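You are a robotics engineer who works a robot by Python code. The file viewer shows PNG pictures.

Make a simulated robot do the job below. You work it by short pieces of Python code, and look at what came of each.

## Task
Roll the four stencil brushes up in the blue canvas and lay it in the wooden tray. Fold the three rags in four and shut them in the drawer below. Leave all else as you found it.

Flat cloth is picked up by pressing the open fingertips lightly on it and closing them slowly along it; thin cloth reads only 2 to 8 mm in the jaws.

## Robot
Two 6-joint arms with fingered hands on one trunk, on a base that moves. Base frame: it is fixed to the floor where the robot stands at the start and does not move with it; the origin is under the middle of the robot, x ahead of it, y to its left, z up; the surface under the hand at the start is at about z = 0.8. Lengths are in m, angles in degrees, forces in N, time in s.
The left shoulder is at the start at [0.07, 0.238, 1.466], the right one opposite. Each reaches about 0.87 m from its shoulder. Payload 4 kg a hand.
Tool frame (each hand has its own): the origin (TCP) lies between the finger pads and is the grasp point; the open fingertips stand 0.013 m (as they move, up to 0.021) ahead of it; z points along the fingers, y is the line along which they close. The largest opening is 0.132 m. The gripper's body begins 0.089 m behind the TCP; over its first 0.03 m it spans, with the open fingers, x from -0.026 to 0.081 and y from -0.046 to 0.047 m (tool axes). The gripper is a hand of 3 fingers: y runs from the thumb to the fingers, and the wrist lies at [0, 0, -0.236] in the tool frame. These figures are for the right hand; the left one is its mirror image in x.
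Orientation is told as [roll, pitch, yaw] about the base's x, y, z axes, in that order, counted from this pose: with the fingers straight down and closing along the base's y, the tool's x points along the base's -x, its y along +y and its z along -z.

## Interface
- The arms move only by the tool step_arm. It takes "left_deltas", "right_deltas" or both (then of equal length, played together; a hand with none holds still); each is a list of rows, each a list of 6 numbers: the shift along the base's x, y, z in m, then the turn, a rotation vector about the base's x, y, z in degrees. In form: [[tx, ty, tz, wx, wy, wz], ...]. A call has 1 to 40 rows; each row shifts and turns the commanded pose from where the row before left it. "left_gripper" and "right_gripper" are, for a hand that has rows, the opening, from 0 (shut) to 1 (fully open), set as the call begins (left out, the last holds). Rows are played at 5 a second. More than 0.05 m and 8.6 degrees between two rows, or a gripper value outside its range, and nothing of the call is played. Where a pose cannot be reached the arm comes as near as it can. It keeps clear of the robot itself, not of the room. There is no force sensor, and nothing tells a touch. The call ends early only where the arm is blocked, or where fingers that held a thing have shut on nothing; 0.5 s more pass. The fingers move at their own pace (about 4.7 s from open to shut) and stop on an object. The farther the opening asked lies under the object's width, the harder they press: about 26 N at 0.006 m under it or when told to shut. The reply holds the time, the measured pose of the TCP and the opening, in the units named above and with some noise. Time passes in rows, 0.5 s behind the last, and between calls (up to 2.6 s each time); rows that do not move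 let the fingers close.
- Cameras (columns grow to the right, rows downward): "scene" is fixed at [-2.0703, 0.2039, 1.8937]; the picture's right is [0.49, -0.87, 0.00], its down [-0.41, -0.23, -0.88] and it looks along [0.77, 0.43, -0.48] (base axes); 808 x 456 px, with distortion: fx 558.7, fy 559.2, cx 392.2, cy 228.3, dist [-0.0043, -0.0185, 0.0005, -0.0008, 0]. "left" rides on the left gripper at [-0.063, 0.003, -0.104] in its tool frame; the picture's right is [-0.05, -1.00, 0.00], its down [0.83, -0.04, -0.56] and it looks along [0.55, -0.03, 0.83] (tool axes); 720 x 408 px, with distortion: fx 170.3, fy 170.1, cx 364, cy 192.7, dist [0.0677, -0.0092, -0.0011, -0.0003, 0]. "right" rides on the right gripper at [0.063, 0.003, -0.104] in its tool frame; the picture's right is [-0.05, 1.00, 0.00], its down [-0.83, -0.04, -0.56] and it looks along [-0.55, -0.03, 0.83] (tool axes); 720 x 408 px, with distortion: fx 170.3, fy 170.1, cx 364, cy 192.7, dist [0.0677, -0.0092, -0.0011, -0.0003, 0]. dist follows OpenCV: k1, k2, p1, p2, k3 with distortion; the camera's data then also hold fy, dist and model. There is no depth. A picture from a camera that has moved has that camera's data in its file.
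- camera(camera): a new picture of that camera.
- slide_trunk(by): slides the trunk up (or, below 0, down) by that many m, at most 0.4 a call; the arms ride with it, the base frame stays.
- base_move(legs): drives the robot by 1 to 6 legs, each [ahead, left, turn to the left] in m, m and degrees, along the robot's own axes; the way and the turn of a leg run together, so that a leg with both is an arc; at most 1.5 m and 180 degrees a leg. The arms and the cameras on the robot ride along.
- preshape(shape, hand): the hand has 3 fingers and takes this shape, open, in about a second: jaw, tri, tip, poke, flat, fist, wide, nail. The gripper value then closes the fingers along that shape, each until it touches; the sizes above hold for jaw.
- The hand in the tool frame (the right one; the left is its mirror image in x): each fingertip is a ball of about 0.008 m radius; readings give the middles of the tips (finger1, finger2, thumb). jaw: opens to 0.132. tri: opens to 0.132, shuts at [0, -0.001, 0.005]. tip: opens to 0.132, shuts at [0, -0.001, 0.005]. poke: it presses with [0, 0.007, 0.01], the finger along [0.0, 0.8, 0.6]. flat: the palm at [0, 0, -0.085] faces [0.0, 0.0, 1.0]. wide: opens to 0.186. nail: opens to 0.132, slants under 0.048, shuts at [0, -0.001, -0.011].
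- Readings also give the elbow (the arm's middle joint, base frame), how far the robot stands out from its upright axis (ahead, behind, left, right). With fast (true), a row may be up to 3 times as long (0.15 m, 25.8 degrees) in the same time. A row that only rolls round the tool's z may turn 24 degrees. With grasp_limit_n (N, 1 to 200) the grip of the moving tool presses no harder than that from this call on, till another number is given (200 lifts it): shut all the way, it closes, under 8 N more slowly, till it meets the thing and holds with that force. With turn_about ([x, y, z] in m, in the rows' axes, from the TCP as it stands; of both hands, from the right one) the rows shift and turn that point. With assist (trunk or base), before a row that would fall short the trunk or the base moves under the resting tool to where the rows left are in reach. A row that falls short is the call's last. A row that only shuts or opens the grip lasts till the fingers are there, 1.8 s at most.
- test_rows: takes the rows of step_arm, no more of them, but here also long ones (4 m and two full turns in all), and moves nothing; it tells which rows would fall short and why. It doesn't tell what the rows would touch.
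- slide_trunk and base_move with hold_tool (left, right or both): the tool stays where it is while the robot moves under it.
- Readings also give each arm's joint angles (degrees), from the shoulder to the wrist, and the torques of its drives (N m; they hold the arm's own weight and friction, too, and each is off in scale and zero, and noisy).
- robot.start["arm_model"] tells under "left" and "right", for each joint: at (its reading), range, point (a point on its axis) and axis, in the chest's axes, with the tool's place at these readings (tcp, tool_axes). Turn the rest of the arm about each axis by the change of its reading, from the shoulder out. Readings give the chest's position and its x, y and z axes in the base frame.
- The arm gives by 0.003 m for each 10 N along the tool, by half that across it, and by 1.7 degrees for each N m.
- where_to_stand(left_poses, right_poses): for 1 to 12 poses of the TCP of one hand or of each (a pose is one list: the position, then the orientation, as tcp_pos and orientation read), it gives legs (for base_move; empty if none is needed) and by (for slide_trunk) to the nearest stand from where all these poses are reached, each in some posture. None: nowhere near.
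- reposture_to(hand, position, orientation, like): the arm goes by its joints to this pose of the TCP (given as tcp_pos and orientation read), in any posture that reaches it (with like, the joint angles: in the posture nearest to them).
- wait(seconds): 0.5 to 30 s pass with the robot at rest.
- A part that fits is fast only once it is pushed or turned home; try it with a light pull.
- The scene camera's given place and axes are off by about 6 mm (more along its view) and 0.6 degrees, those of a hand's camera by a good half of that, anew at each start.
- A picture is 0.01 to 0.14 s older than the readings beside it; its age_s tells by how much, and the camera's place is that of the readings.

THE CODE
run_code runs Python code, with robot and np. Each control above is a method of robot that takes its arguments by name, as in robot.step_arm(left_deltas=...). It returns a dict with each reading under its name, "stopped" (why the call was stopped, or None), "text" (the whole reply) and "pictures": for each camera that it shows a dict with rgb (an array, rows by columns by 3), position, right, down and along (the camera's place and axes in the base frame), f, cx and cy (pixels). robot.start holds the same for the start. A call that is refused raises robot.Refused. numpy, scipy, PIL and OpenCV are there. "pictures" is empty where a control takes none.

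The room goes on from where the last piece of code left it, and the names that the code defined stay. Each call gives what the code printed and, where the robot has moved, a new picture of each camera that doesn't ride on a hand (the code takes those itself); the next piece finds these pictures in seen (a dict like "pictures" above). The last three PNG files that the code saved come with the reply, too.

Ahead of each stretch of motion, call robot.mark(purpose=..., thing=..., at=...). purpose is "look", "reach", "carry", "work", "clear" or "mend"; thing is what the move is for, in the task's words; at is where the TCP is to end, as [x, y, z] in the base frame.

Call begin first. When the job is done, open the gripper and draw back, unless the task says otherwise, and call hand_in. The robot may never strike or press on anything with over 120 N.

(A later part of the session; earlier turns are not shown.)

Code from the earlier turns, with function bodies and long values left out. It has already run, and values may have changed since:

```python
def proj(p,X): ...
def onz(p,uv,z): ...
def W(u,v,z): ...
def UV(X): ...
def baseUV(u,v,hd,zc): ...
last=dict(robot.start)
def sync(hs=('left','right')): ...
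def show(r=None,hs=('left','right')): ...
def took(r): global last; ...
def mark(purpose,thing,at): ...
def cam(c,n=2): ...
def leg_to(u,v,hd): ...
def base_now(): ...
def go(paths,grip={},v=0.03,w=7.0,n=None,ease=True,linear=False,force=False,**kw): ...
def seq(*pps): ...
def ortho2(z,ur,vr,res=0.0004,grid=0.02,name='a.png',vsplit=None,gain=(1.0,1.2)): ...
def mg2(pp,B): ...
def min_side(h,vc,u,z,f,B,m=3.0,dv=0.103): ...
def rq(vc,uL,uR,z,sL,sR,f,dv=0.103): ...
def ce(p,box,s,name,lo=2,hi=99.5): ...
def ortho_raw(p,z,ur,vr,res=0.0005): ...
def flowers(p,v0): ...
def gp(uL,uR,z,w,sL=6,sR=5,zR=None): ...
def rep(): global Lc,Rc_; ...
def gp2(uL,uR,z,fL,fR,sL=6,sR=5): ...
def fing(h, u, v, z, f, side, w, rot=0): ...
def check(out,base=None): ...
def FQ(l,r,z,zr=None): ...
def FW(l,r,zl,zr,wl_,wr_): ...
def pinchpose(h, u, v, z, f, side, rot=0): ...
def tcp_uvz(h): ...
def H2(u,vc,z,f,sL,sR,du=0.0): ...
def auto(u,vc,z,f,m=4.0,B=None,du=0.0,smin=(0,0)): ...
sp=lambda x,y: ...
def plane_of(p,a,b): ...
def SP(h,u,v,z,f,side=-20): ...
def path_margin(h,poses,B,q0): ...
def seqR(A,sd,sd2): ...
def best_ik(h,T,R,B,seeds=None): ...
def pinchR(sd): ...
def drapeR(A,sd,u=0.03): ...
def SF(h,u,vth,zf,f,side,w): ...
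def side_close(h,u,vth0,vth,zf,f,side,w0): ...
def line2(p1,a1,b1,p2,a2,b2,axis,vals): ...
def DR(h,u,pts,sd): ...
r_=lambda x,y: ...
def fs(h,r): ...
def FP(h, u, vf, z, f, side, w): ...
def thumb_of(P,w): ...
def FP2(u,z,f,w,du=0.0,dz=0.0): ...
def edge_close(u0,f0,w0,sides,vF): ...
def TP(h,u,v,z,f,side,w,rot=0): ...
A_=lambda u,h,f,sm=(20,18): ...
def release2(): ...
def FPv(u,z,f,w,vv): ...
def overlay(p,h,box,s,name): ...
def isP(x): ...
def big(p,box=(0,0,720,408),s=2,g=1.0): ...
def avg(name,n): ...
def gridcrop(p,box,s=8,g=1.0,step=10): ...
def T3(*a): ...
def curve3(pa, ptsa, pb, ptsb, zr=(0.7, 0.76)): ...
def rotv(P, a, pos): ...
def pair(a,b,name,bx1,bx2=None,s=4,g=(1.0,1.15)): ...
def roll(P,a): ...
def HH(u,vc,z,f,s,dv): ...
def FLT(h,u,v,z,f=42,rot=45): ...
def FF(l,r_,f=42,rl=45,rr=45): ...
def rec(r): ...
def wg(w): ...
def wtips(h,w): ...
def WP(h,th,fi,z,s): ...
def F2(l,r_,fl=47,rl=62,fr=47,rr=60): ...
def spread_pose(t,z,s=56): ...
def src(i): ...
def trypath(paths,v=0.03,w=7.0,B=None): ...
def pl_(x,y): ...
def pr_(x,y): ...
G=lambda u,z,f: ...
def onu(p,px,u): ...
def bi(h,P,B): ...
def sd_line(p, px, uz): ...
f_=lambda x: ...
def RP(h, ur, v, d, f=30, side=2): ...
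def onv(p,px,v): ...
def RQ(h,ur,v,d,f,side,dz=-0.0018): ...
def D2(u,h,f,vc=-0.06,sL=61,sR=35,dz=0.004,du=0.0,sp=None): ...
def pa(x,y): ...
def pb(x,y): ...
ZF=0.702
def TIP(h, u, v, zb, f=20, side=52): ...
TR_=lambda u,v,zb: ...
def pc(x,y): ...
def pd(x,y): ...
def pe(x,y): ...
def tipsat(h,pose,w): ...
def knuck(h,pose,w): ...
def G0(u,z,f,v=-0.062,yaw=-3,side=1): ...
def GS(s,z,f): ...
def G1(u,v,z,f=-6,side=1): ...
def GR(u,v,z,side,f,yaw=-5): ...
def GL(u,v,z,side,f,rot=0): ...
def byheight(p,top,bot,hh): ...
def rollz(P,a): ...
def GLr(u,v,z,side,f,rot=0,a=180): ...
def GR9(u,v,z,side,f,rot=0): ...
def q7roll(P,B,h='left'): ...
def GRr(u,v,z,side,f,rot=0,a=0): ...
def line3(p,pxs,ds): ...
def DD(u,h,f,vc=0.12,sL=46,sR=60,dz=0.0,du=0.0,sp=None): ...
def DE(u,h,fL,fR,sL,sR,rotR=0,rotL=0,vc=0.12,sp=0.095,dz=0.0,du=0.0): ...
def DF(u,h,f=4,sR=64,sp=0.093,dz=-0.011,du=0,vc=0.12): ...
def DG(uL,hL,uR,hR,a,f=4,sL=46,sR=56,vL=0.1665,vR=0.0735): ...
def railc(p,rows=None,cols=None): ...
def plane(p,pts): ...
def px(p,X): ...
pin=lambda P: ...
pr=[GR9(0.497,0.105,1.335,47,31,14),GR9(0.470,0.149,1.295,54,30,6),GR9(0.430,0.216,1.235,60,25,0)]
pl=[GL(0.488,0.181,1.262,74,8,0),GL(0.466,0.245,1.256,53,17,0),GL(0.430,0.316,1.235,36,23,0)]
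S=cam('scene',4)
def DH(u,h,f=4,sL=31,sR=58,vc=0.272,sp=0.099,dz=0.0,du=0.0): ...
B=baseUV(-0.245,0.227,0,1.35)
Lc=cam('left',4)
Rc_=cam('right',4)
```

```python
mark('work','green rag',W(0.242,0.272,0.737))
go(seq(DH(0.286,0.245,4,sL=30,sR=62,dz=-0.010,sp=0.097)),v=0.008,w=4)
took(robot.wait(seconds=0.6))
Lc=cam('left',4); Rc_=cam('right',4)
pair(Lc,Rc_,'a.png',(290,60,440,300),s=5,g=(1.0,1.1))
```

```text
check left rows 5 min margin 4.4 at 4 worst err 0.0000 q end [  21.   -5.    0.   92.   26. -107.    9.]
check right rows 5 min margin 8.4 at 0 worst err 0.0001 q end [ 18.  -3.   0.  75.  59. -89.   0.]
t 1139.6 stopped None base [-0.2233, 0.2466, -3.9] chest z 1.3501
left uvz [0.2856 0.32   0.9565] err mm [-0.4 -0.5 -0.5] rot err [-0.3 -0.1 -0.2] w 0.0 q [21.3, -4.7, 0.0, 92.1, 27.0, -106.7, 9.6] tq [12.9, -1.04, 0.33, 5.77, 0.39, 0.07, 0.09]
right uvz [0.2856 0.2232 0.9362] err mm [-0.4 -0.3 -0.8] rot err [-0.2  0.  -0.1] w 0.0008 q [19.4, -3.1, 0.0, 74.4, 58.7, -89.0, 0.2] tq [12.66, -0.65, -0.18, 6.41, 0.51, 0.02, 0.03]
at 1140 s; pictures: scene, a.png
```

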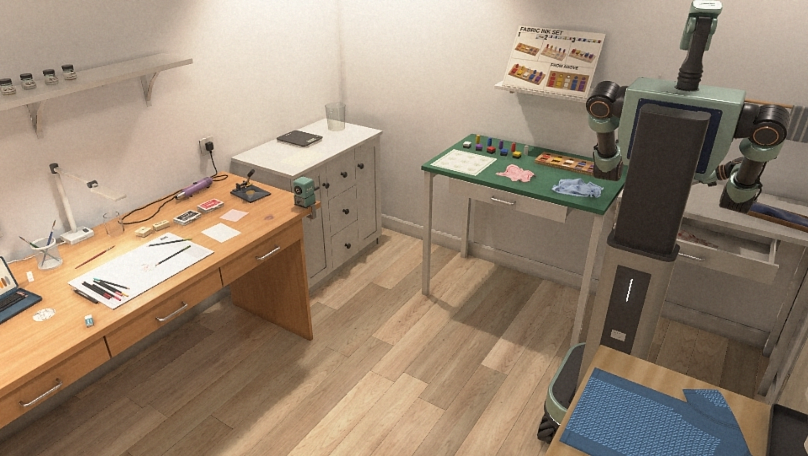

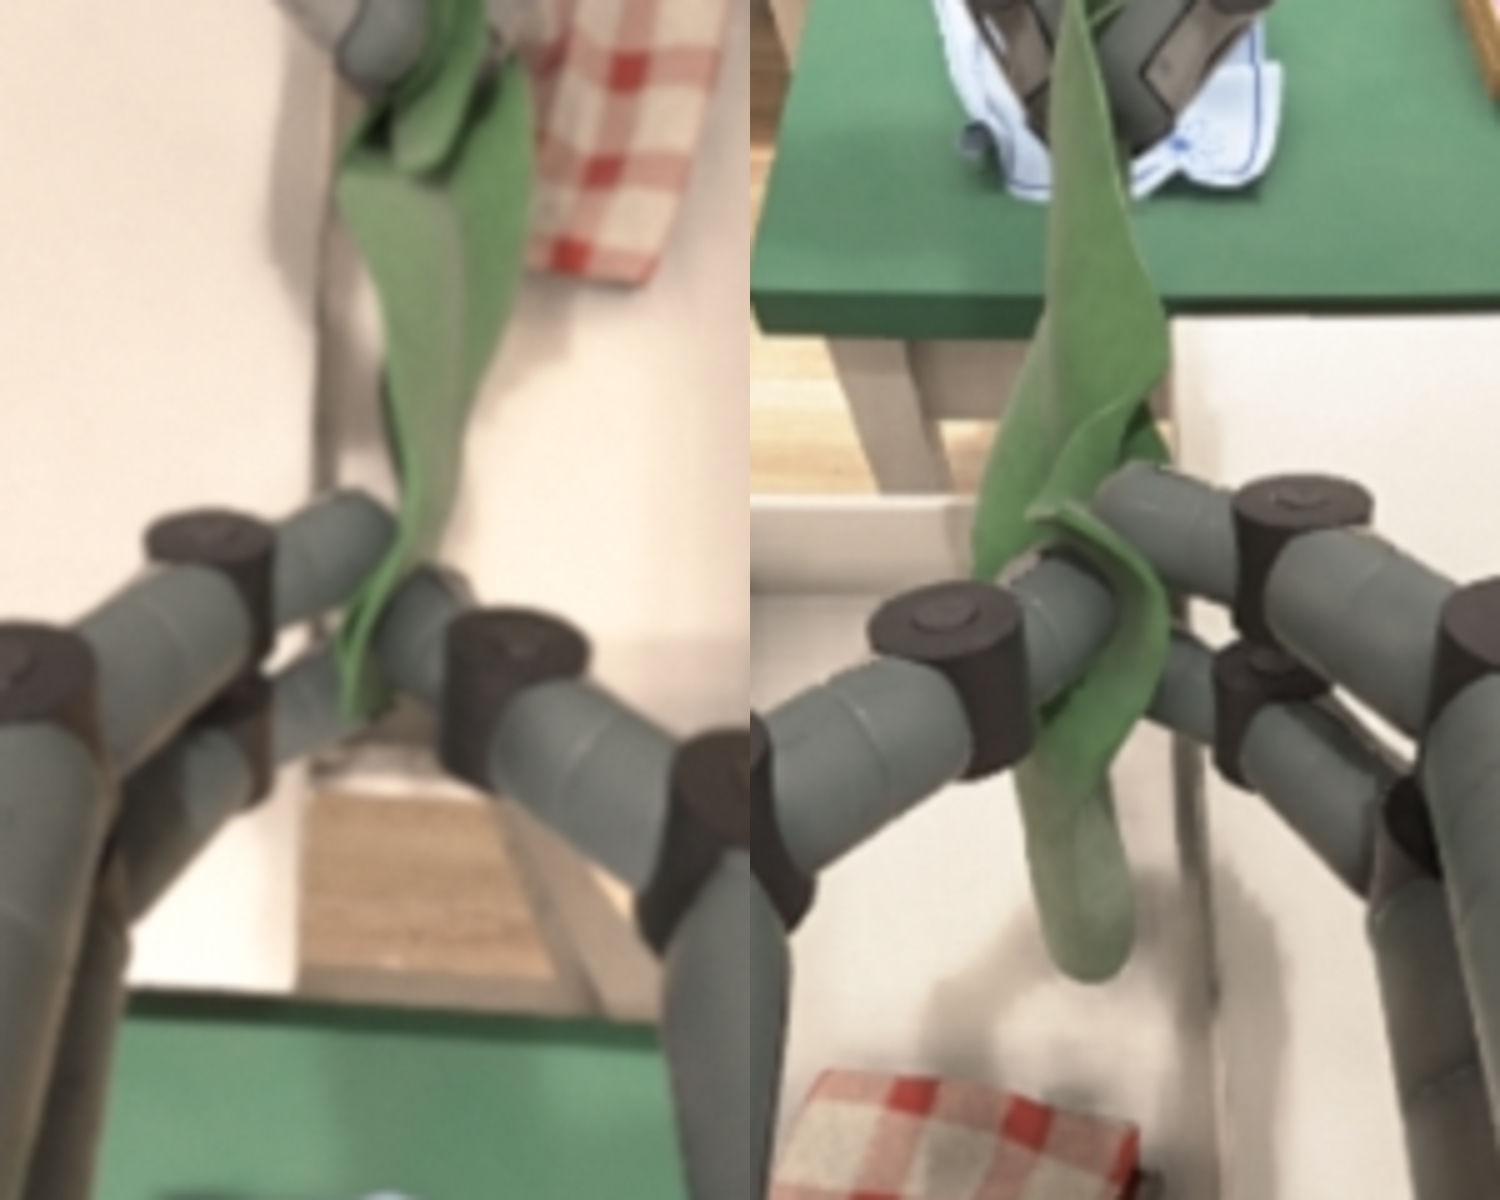

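```python
def DI(u,h,f=4,sL=30,sR=62,dz=-0.010,sp=0.097,du=0.0,vc=0.272): return DH(u,h,f,sL,sR,vc,sp,dz,du)
go(seq(DI(0.286,0.232),DI(0.272,0.213),DI(0.235,0.176),DI(0.21,0.152)),v=0.010,w=4)
Lc=cam('left',4); Rc_=cam('right',4)
pair(Lc,Rc_,'a.png',(250,60,440,320),(290,60,480,320),s=4.2,g=(1.0,1.1))
ortho2(ZF+0.003,(0.10,0.36),(0.14,0.40),0.0004,0.02,'c.png',gain=(1.0,1.1))
```

```text
check left rows 15 min margin 3.7 at 14 worst err 0.0001 q end [  4.  -6.   0.  97.  24. -97.   3.]
check right rows 15 min margin 9.0 at 14 worst err 0.0001 q end [  6.  -3.   0.  74.  60. -83. -11.]
t 1143.7 stopped None base [-0.2233, 0.2466, -3.9] chest z 1.3501
left uvz [0.2103 0.3196 0.8634] err mm [ 0.3 -0.9 -0.6] rot err [-0.3 -0.1 -0.1] w 0.0 q [4.7, -5.2, 0.0, 96.8, 25.3, -96.7, 2.9] tq [8.35, -0.57, 0.3, 6.11, 0.4, -0.02, 0.09]
right uvz [0.2102 0.2232 0.8424] err mm [ 0.2 -0.3 -1.6] rot err [-0.2  0.  -0.1] w 0.0008 q [7.3, -3.1, 0.0, 73.2, 59.4, -82.7, -11.5] tq [9.0, 0.01, -0.22, 6.43, 0.53, -0.17, 0.05]
at 1144 s; pictures: scene, a.png, c.png
```

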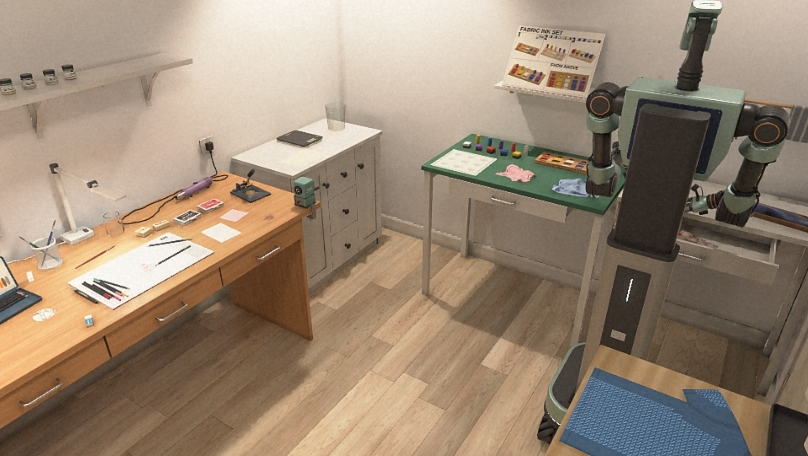

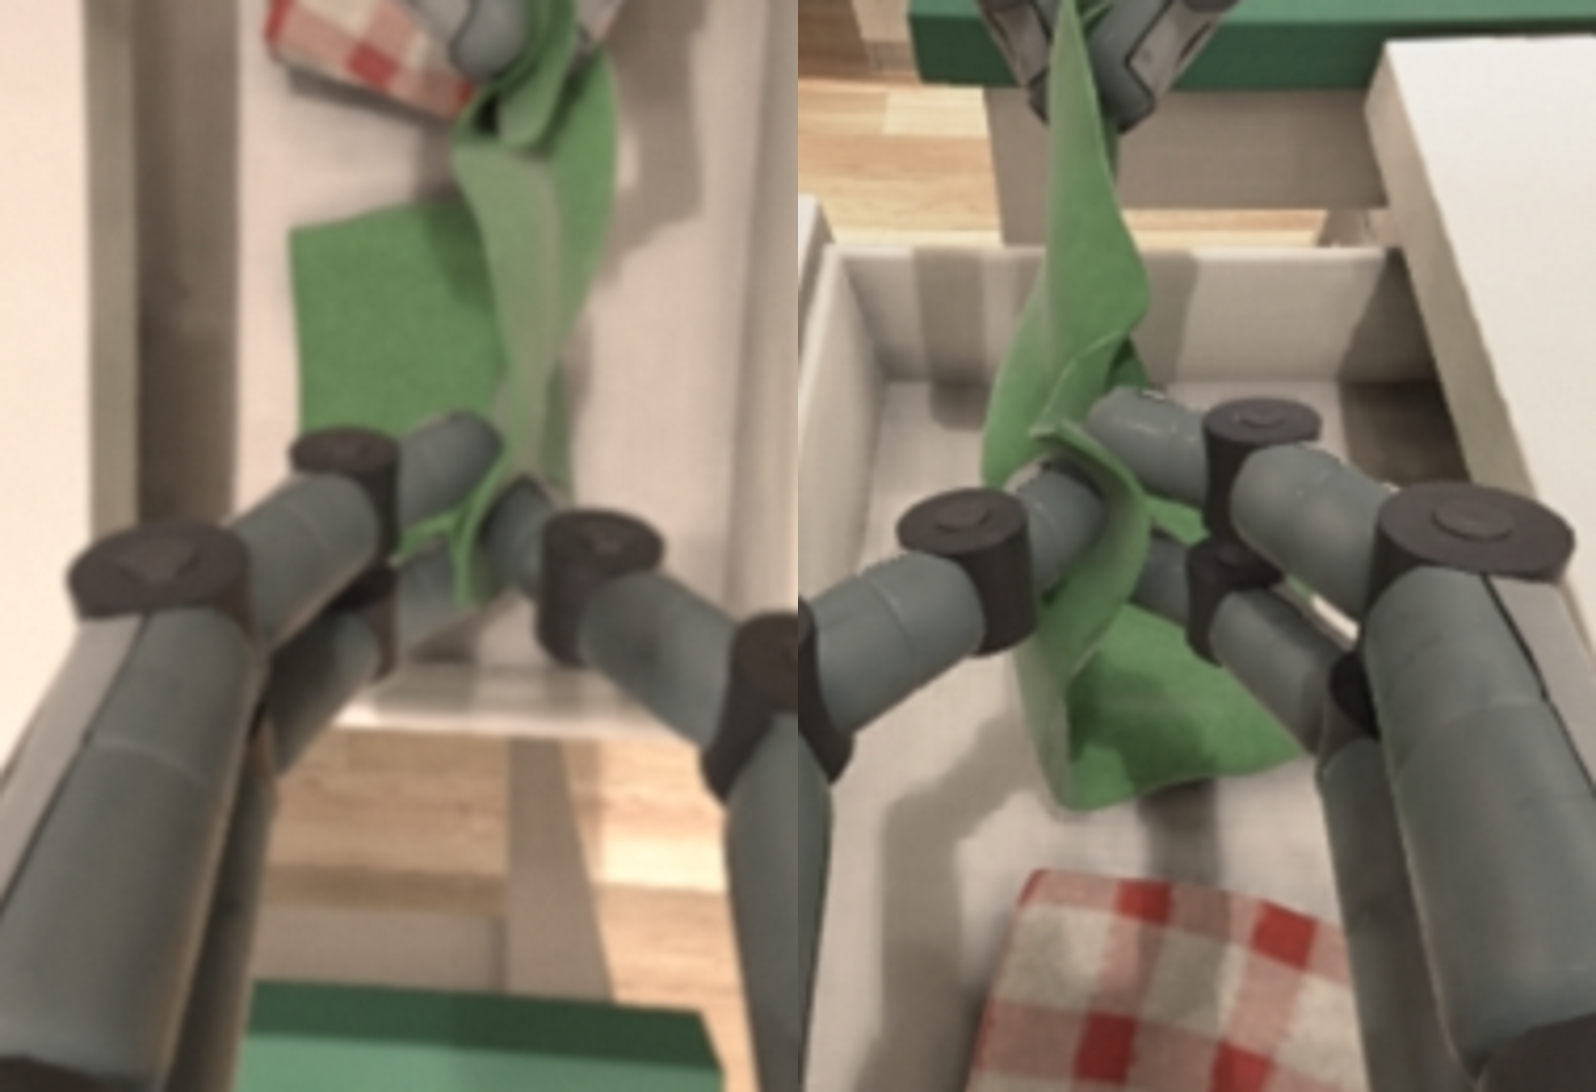

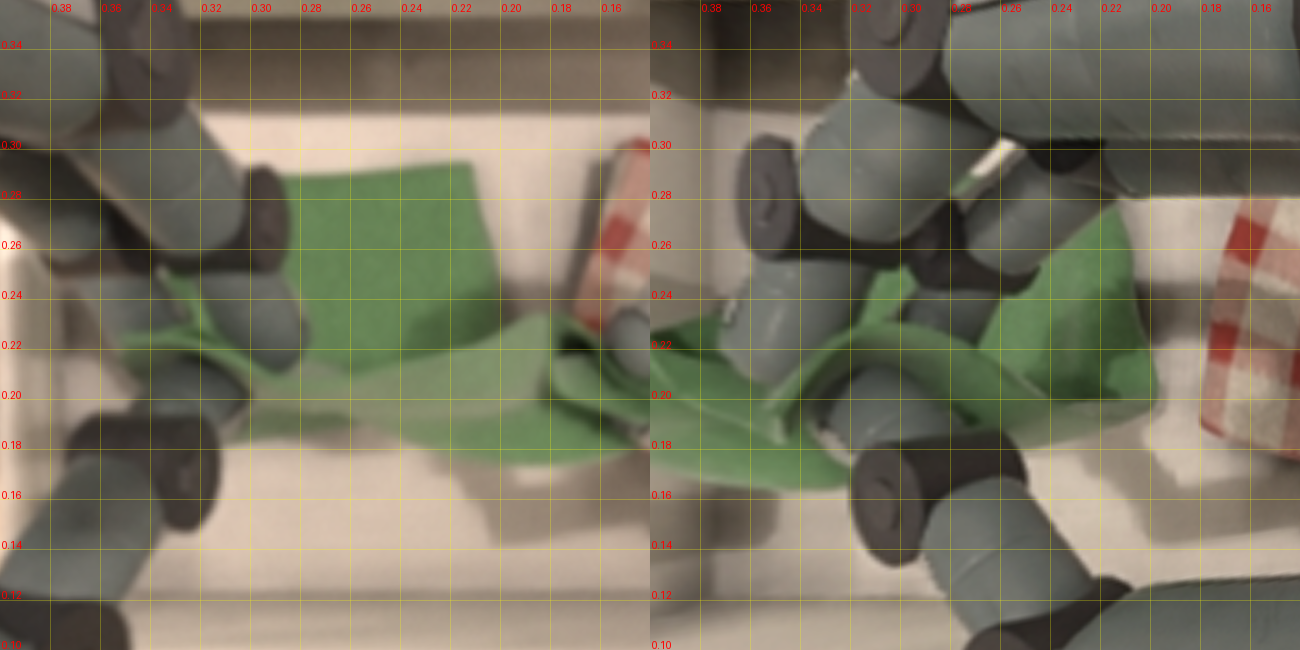

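```python
go(seq(DI(0.18,0.132,f=6,vc=0.269),DI(0.162,0.116,f=6,sR=61,vc=0.267),DI(0.154,0.101,f=4,sR=60,vc=0.266),DI(0.180,0.081,f=3,sR=58,vc=0.268,du=-0.002),DI(0.208,0.060,f=3,sR=57,sL=29,dz=-0.008,vc=0.269,du=-0.003)),v=0.009,w=4)
Lc=cam('left',4); Rc_=cam('right',4)
pair(Lc,Rc_,'a.png',(240,60,450,320),(280,60,490,320),s=3.8,g=(1.0,1.1))
ortho2(ZF+0.004,(0.10,0.36),(0.14,0.40),0.0004,0.02,'c.png',gain=(1.0,1.1))
```

```text
check left rows 19 min margin 2.3 at 7 worst err 0.0001 q end [  4.  -5.   0.  80.  24. -83.  -4.]
check right rows 19 min margin 8.7 at 15 worst err 0.0001 q end [ 13.  -3.   0.  51.  58. -73. -23.]
t 1148.0 stopped None base [-0.2233, 0.2466, -3.9] chest z 1.3501
left uvz [0.2053 0.3172 0.7696] err mm [ 0.3 -0.3 -0.4] rot err [-0.1 -0.1 -0.1] w 0.0 q [5.1, -4.9, 0.0, 79.7, 24.5, -82.4, -3.5] tq [9.05, -0.56, 0.35, 5.58, 0.44, 0.05, 0.07]
right uvz [0.2107 0.2203 0.7529] err mm [-0.3 -0.2 -1.1] rot err [0.2 0.2 0.1] w 0.0008 q [14.7, -3.2, 0.0, 49.0, 57.9, -72.9, -24.1] tq [9.98, -0.37, -0.14, 5.77, 0.4, -0.22, 0.07]
at 1148 s; pictures: scene, a.png, c.png
```

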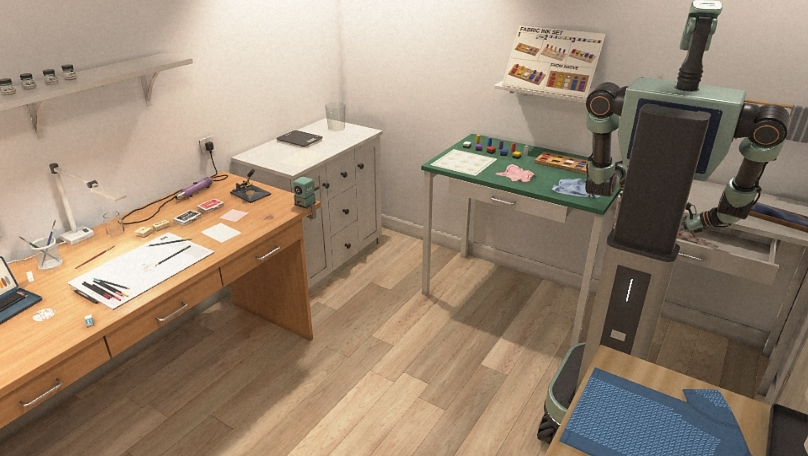

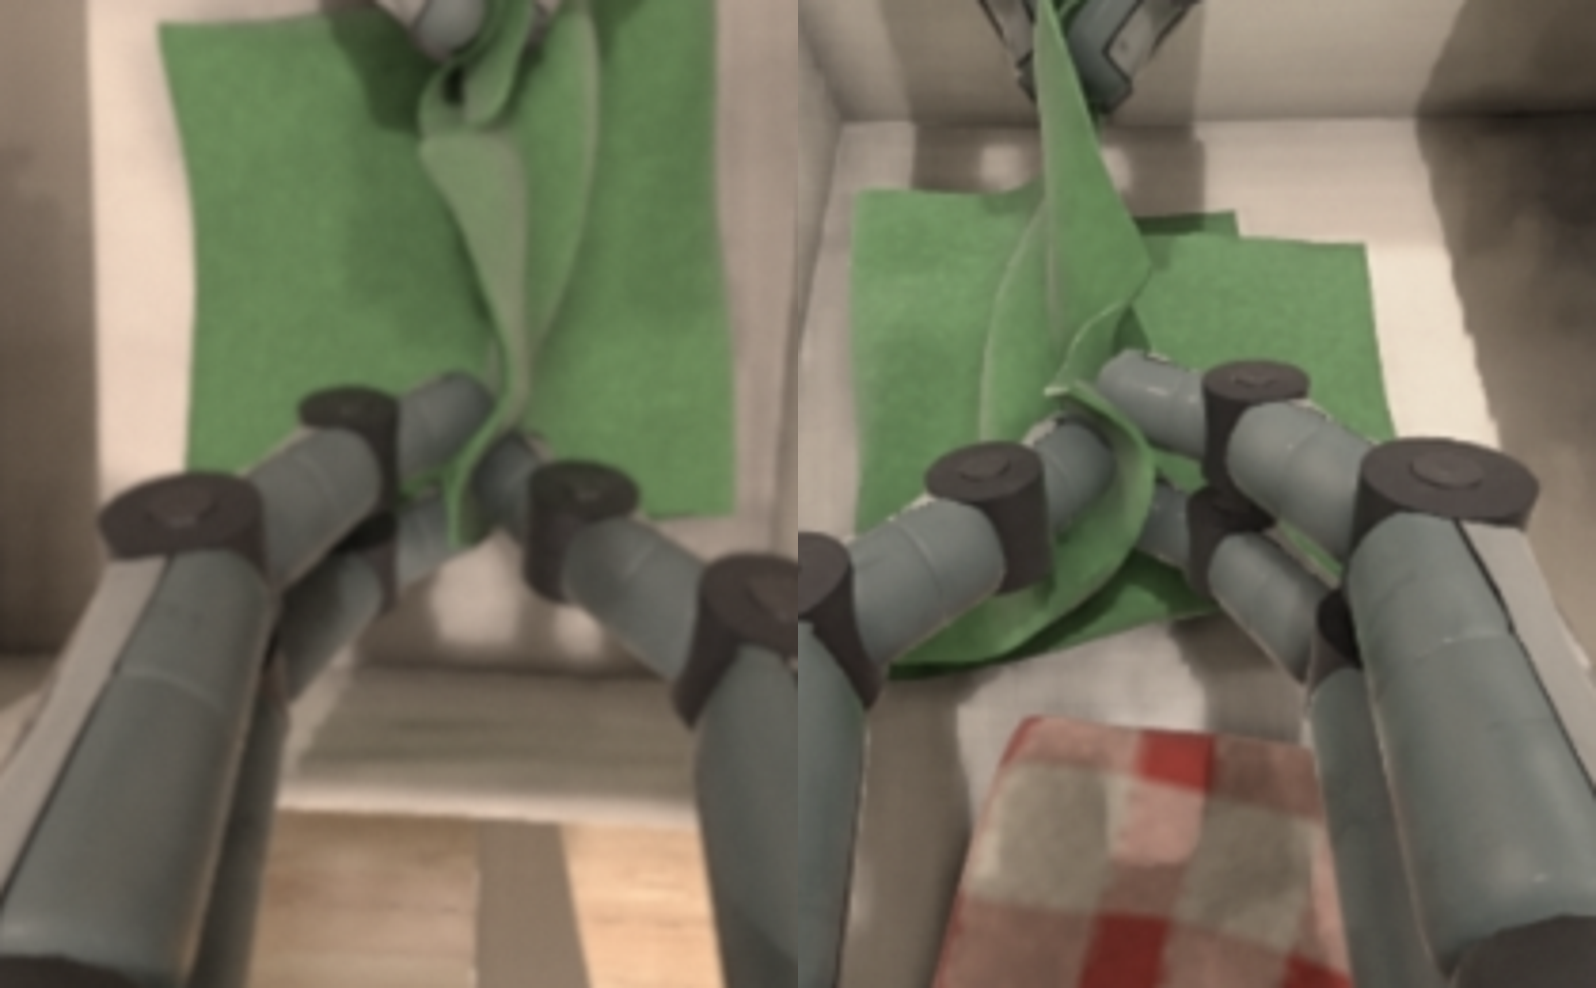

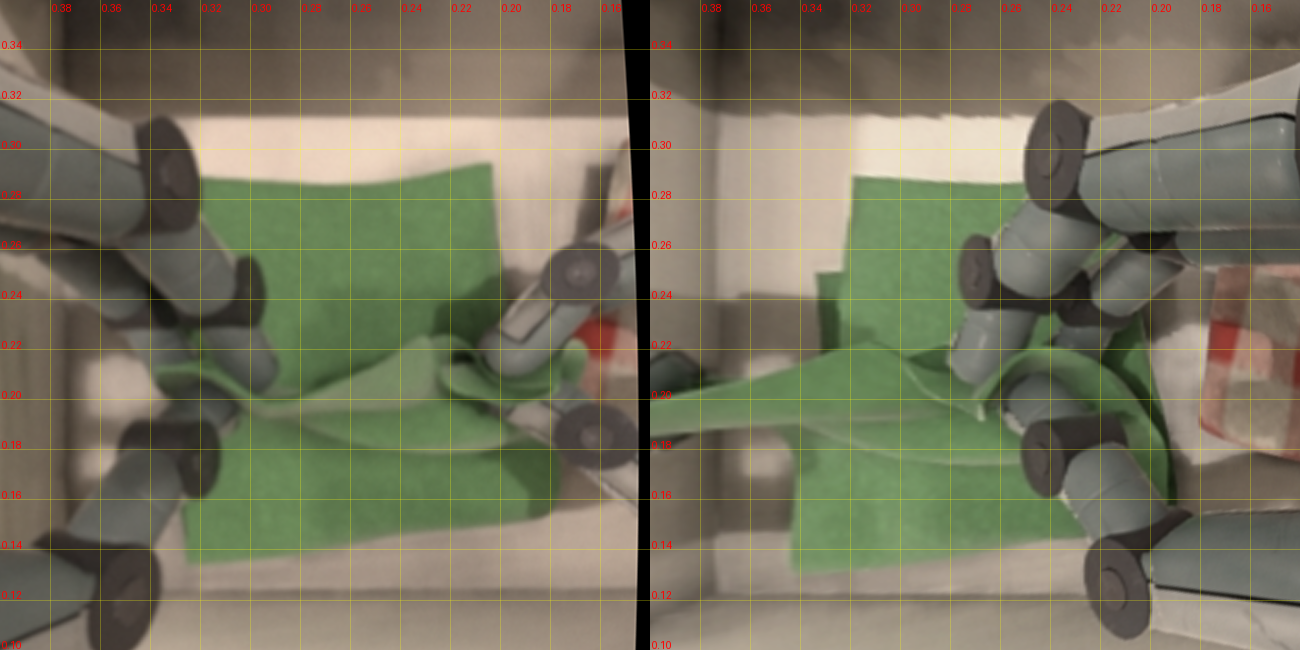

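```python
def DJ(uL,vL,hL,uR,vR,hR,sL=30,sR=58,f=4,a=0):
    return {'left':rollz(GL(uL,vL,ZF+hL,sL,f),-a),'right':rollz(GR9(uR,vR,ZF+hR,sR,f),a)}
wp=[DJ(0.172,0.315,0.105,0.185,0.221,0.085,32,59),DJ(0.152,0.311,0.152,0.170,0.220,0.128,34,61)]
print([round(np.linalg.norm(p['left'][0]-p['right'][0]),4) for p in wp])
print(trypath(seq(*wp),0.01,4))
mark('mend','green rag: its two lower layers end 4 cm apart',wp[-1]['left'][0])
go(seq(*wp),v=0.010,w=4)
Lc=cam('left',4); Rc_=cam('right',4)
pair(Lc,Rc_,'a.png',(240,60,450,320),(300,60,510,320),s=3.8,g=(1.0,1.1))
ortho2(ZF+0.004,(0.10,0.36),(0.14,0.40),0.0004,0.02,'c.png',gain=(1.0,1.1))
```

```text
[np.float64(0.097), np.float64(0.0958)]
check left rows 13 min margin 3.9 at 12 worst err 0.0001 q end [ -7.  -6.   0. 105.  29. -95.   1.]
check right rows 13 min margin 8.7 at 3 worst err 0.0001 q end [ -1.  -3.   0.  81.  59. -82. -12.]
True
check left rows 13 min margin 3.9 at 12 worst err 0.0001 q end [ -7.  -6.   0. 105.  29. -95.   1.]
check right rows 13 min margin 8.7 at 3 worst err 0.0001 q end [ -1.  -3.   0.  81.  59. -82. -12.]
t 1151.1 stopped None base [-0.2233, 0.2466, -3.9] chest z 1.3501
left uvz [0.1521 0.3109 0.8528] err mm [ 0.1 -0.1 -1.2] rot err [ 0.2 -0.1  0.1] w 0.0 q [-5.9, -5.2, 0.0, 104.9, 28.8, -94.7, 1.6] tq [6.49, -0.68, 0.3, 5.51, 0.61, -0.02, 0.08]
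right uvz [0.1697 0.2195 0.8287] err mm [-0.3 -0.5 -1.3] rot err [-0.1 -0.1  0.1] w 0.0008 q [0.4, -3.0, 0.0, 79.2, 58.7, -82.5, -12.5] tq [8.1, -0.41, -0.18, 5.92, 0.7, -0.16, 0.03]
at 1151 s; pictures: scene, a.png, c.png
```

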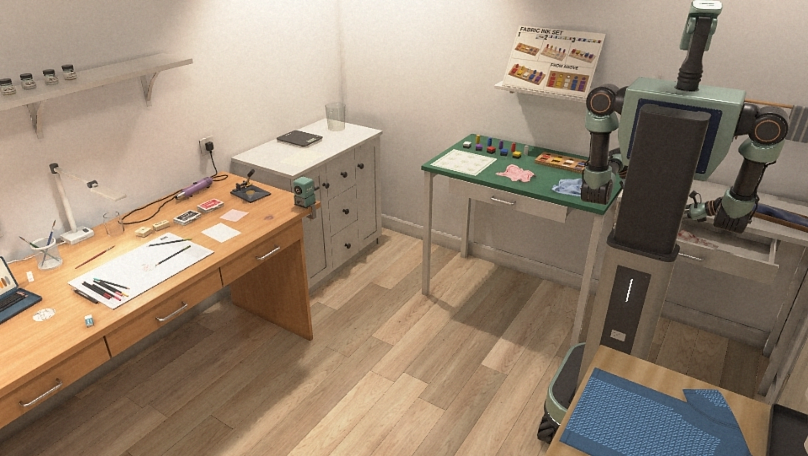

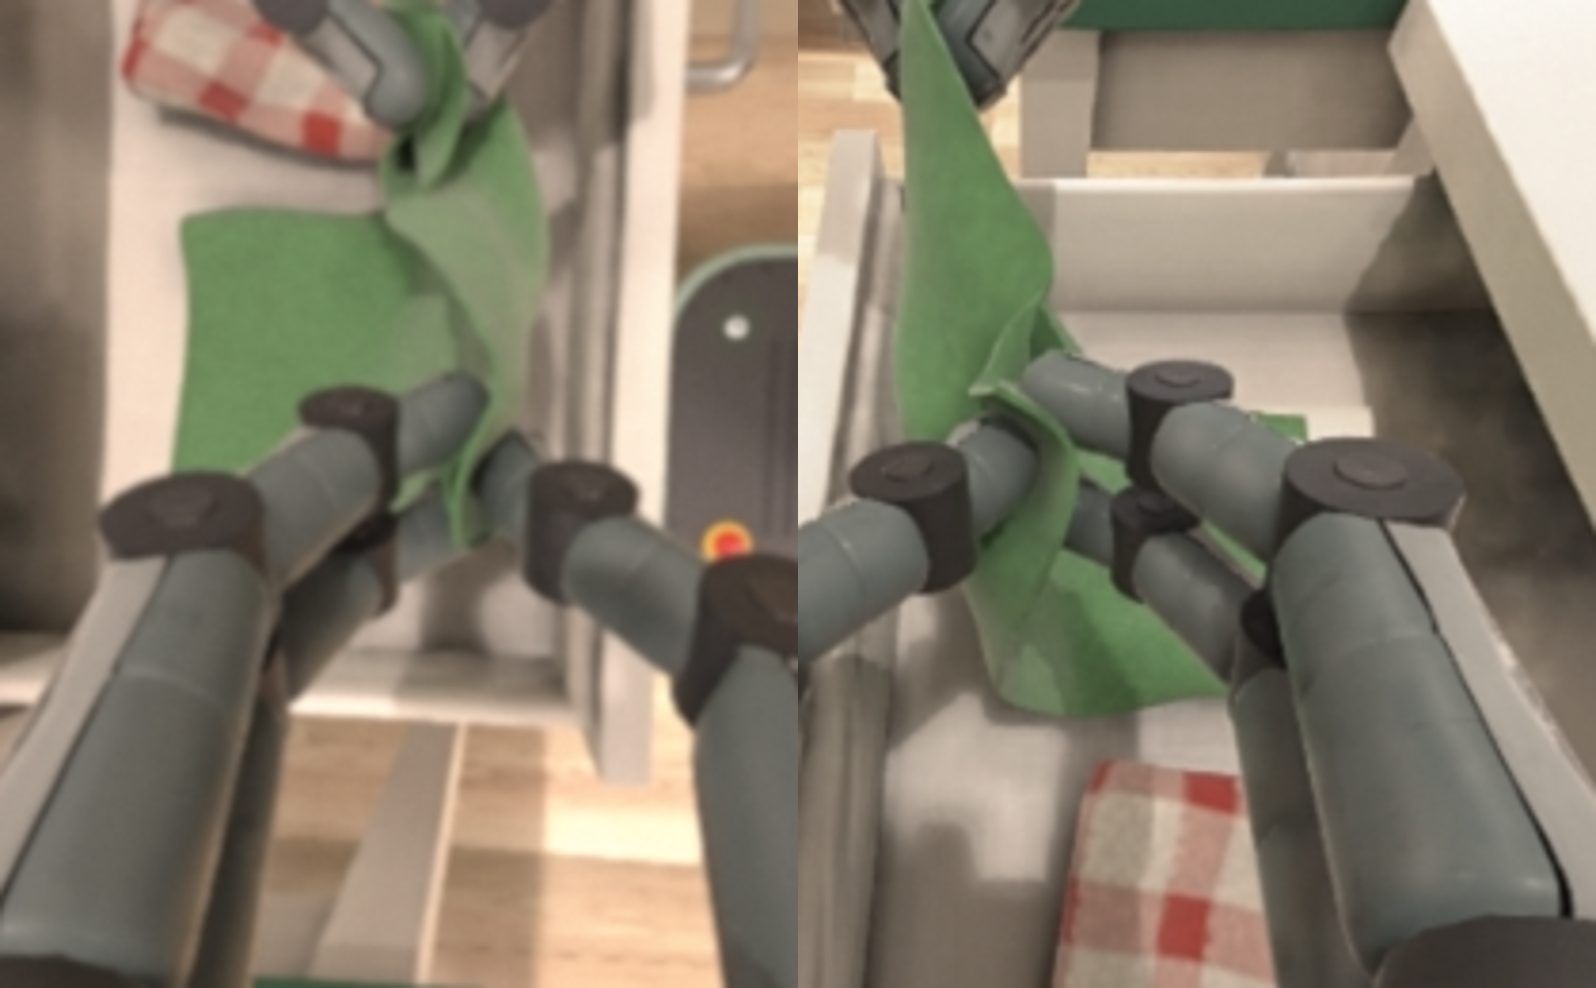

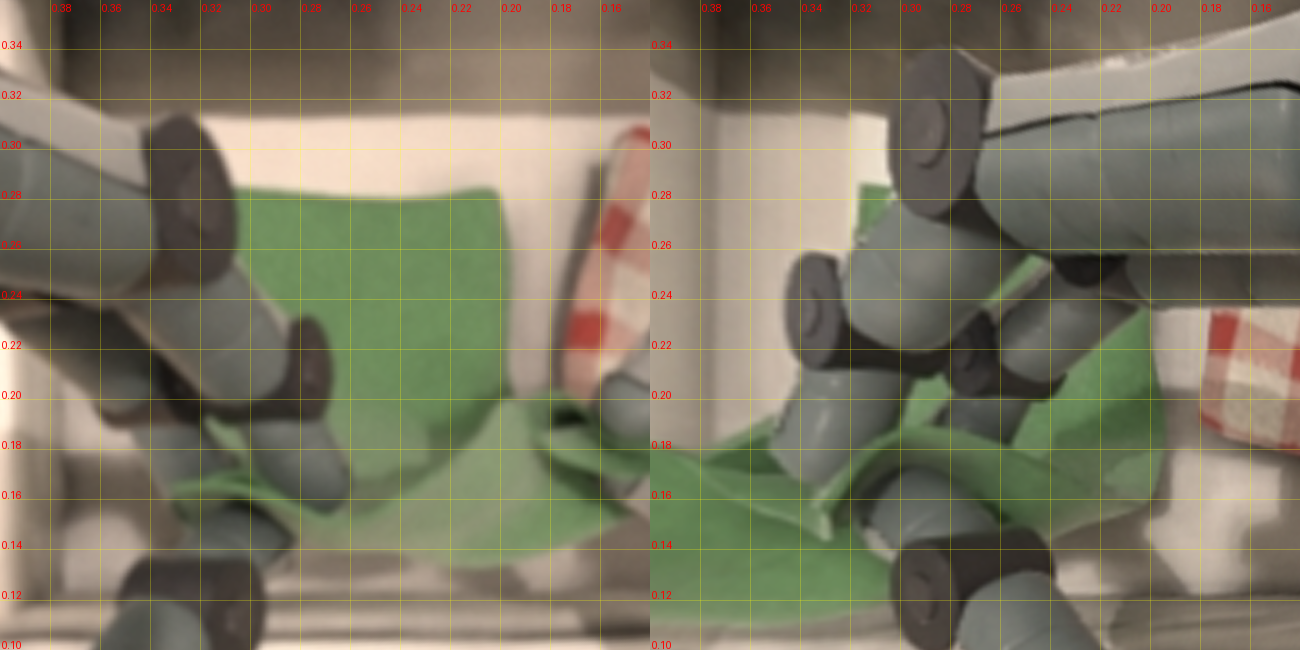

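```python
wp=[DJ(0.155,0.311,0.171,0.182,0.225,0.134,35,62)]
print([round(np.linalg.norm(p['left'][0]-p['right'][0]),4) for p in wp])
go(seq(*wp),v=0.007,w=4)
Lc=cam('left',4); Rc_=cam('right',4)
pair(Lc,Rc_,'a.png',(240,60,450,320),(300,60,510,320),s=3.8,g=(1.0,1.1))
ortho2(ZF+0.004,(0.10,0.36),(0.14,0.40),0.0004,0.02,'c.png',gain=(1.0,1.1))
```

```text
[np.float64(0.0974)]
check left rows 5 min margin 3.9 at 0 worst err 0.0001 q end [ -6.  -5.   0. 108.  30. -98.   3.]
check right rows 5 min margin 8.6 at 4 worst err 0.0001 q end [  1.  -3.   0.  79.  60. -83. -12.]
t 1152.5 stopped None base [-0.2233, 0.2466, -3.9] chest z 1.3501
left uvz [0.1558 0.3103 0.8721] err mm [ 0.8 -0.7 -0.9] rot err [ 0.1 -0.2  0.2] w 0.0 q [-5.1, -4.8, 0.0, 107.2, 30.4, -97.1, 3.4] tq [6.49, -1.27, 0.31, 6.16, 0.52, -0.12, 0.08]
right uvz [0.1816 0.2251 0.8348] err mm [-0.4  0.1 -1.2] rot err [0.2 0.3 0. ] w 0.0008 q [2.6, -3.4, 0.0, 76.9, 59.7, -82.7, -12.3] tq [7.9, 0.49, -0.23, 6.2, 0.34, 0.09, 0.03]
at 1152 s; pictures: scene, a.png, c.png
```

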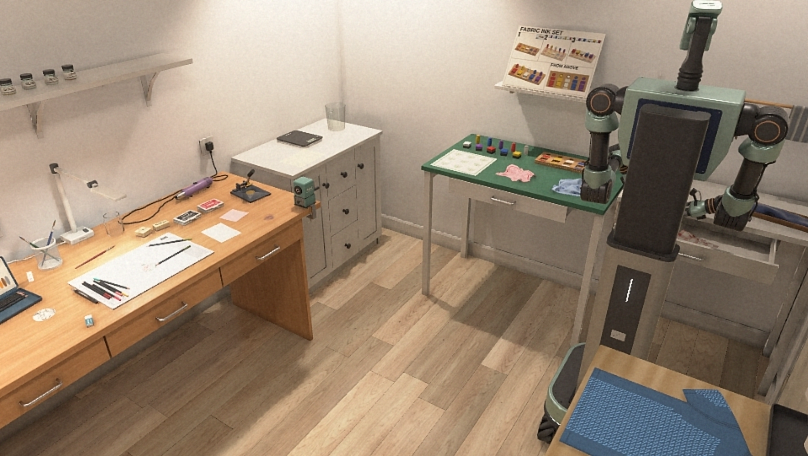

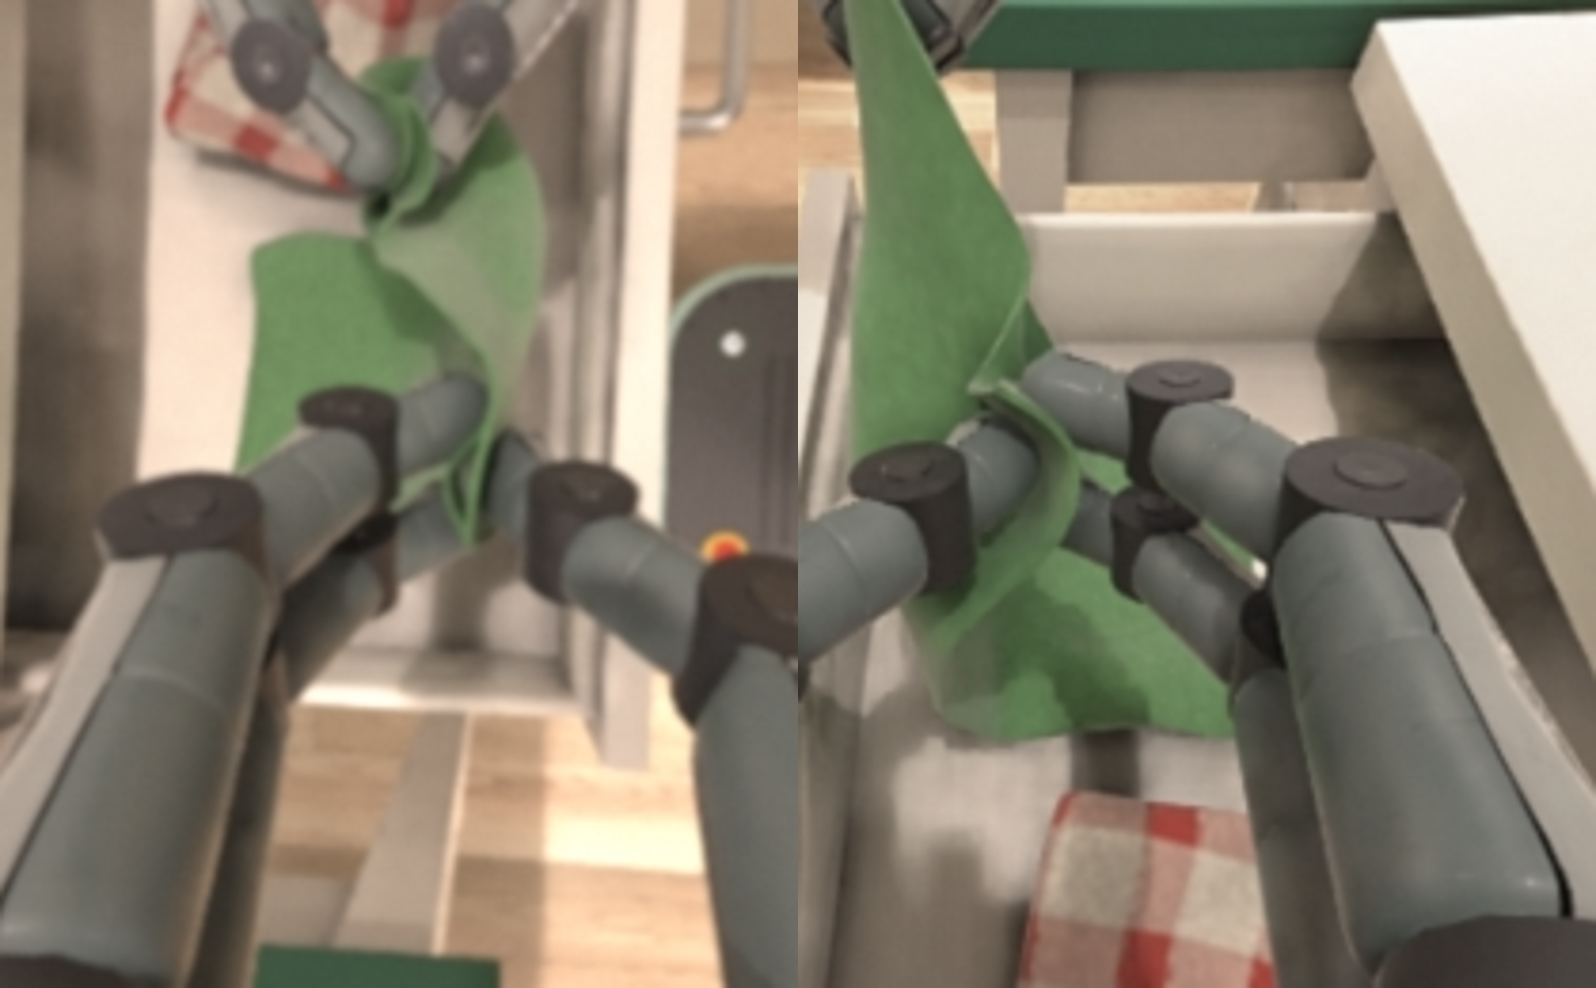

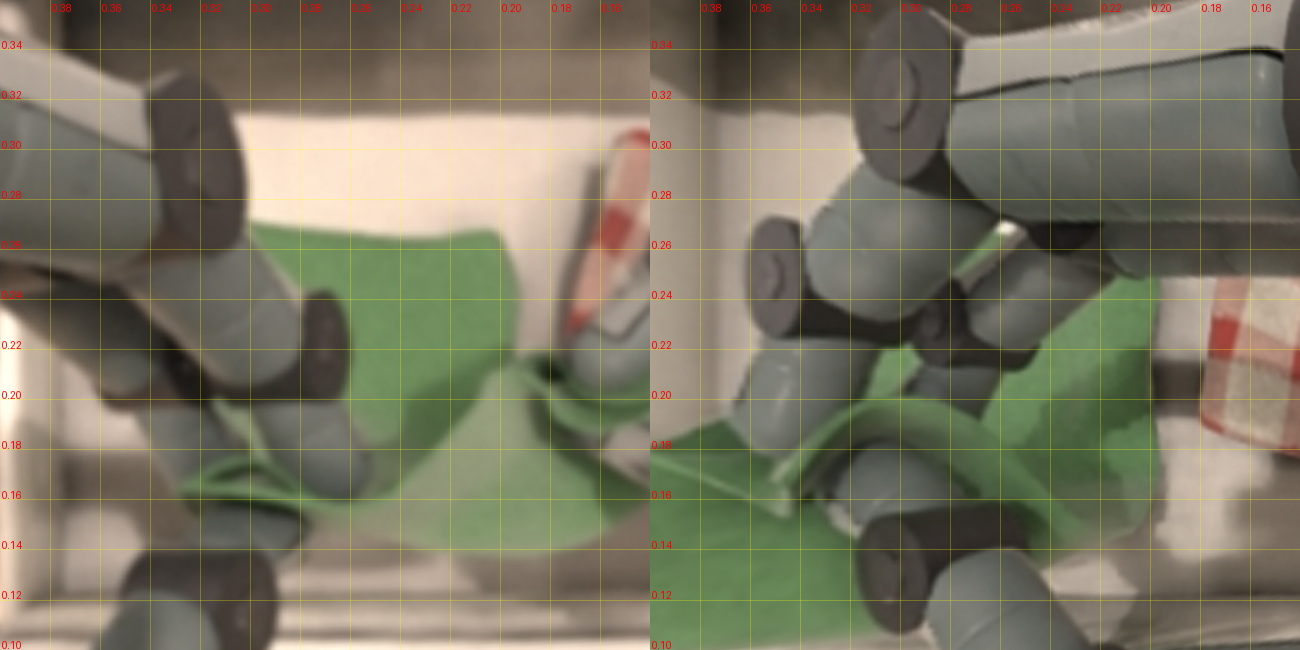

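```python
wp=[DJ(0.153,0.313,0.135,0.162,0.220,0.112,34,61),DJ(0.152,0.315,0.108,0.153,0.220,0.089,32,59),DJ(0.174,0.317,0.087,0.173,0.221,0.069,30,58,f=3),DJ(0.198,0.317,0.067,0.197,0.220,0.051,29,57,f=3)]
print([round(np.linalg.norm(p['left'][0]-p['right'][0]),4) for p in wp])
mark('work','green rag',W(0.232,0.27,0.737))
go(seq(*wp),v=0.009,w=4)
Lc=cam('left',4); Rc_=cam('right',4)
pair(Lc,Rc_,'a.png',(240,40,470,320),(270,60,500,340),s=3.5,g=(1.0,1.1))
ortho2(ZF+0.004,(0.10,0.36),(0.14,0.40),0.0004,0.02,'c.png',gain=(1.0,1.1))
```

```text
[np.float64(0.0962), np.float64(0.0969), np.float64(0.0977), np.float64(0.0983)]
check left rows 16 min margin 3.9 at 11 worst err 0.0001 q end [  3.  -6.   0.  82.  24. -83.  -4.]
check right rows 16 min margin 8.5 at 10 worst err 0.0001 q end [ 10.  -3.   0.  55.  57. -74. -23.]
t 1156.2 stopped None base [-0.2233, 0.2466, -3.9] chest z 1.3501
left uvz [0.1981 0.316  0.7682] err mm [ 0.1 -1.  -0.8] rot err [-0.2  0.3  0.2] w 0.0 q [3.9, -5.1, 0.0, 80.8, 24.4, -82.5, -3.2] tq [9.08, -0.5, 0.35, 5.93, 0.48, -0.09, 0.12]
right uvz [0.1971 0.2197 0.7522] err mm [ 0.1 -0.3 -0.8] rot err [-0.1 -0.2 -0.1] w 0.0008 q [11.2, -3.3, 0.0, 53.8, 57.4, -73.2, -23.2] tq [9.21, -1.22, -0.2, 5.8, 0.48, -0.27, 0.06]
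at 1156 s; pictures: scene, a.png, c.png
```

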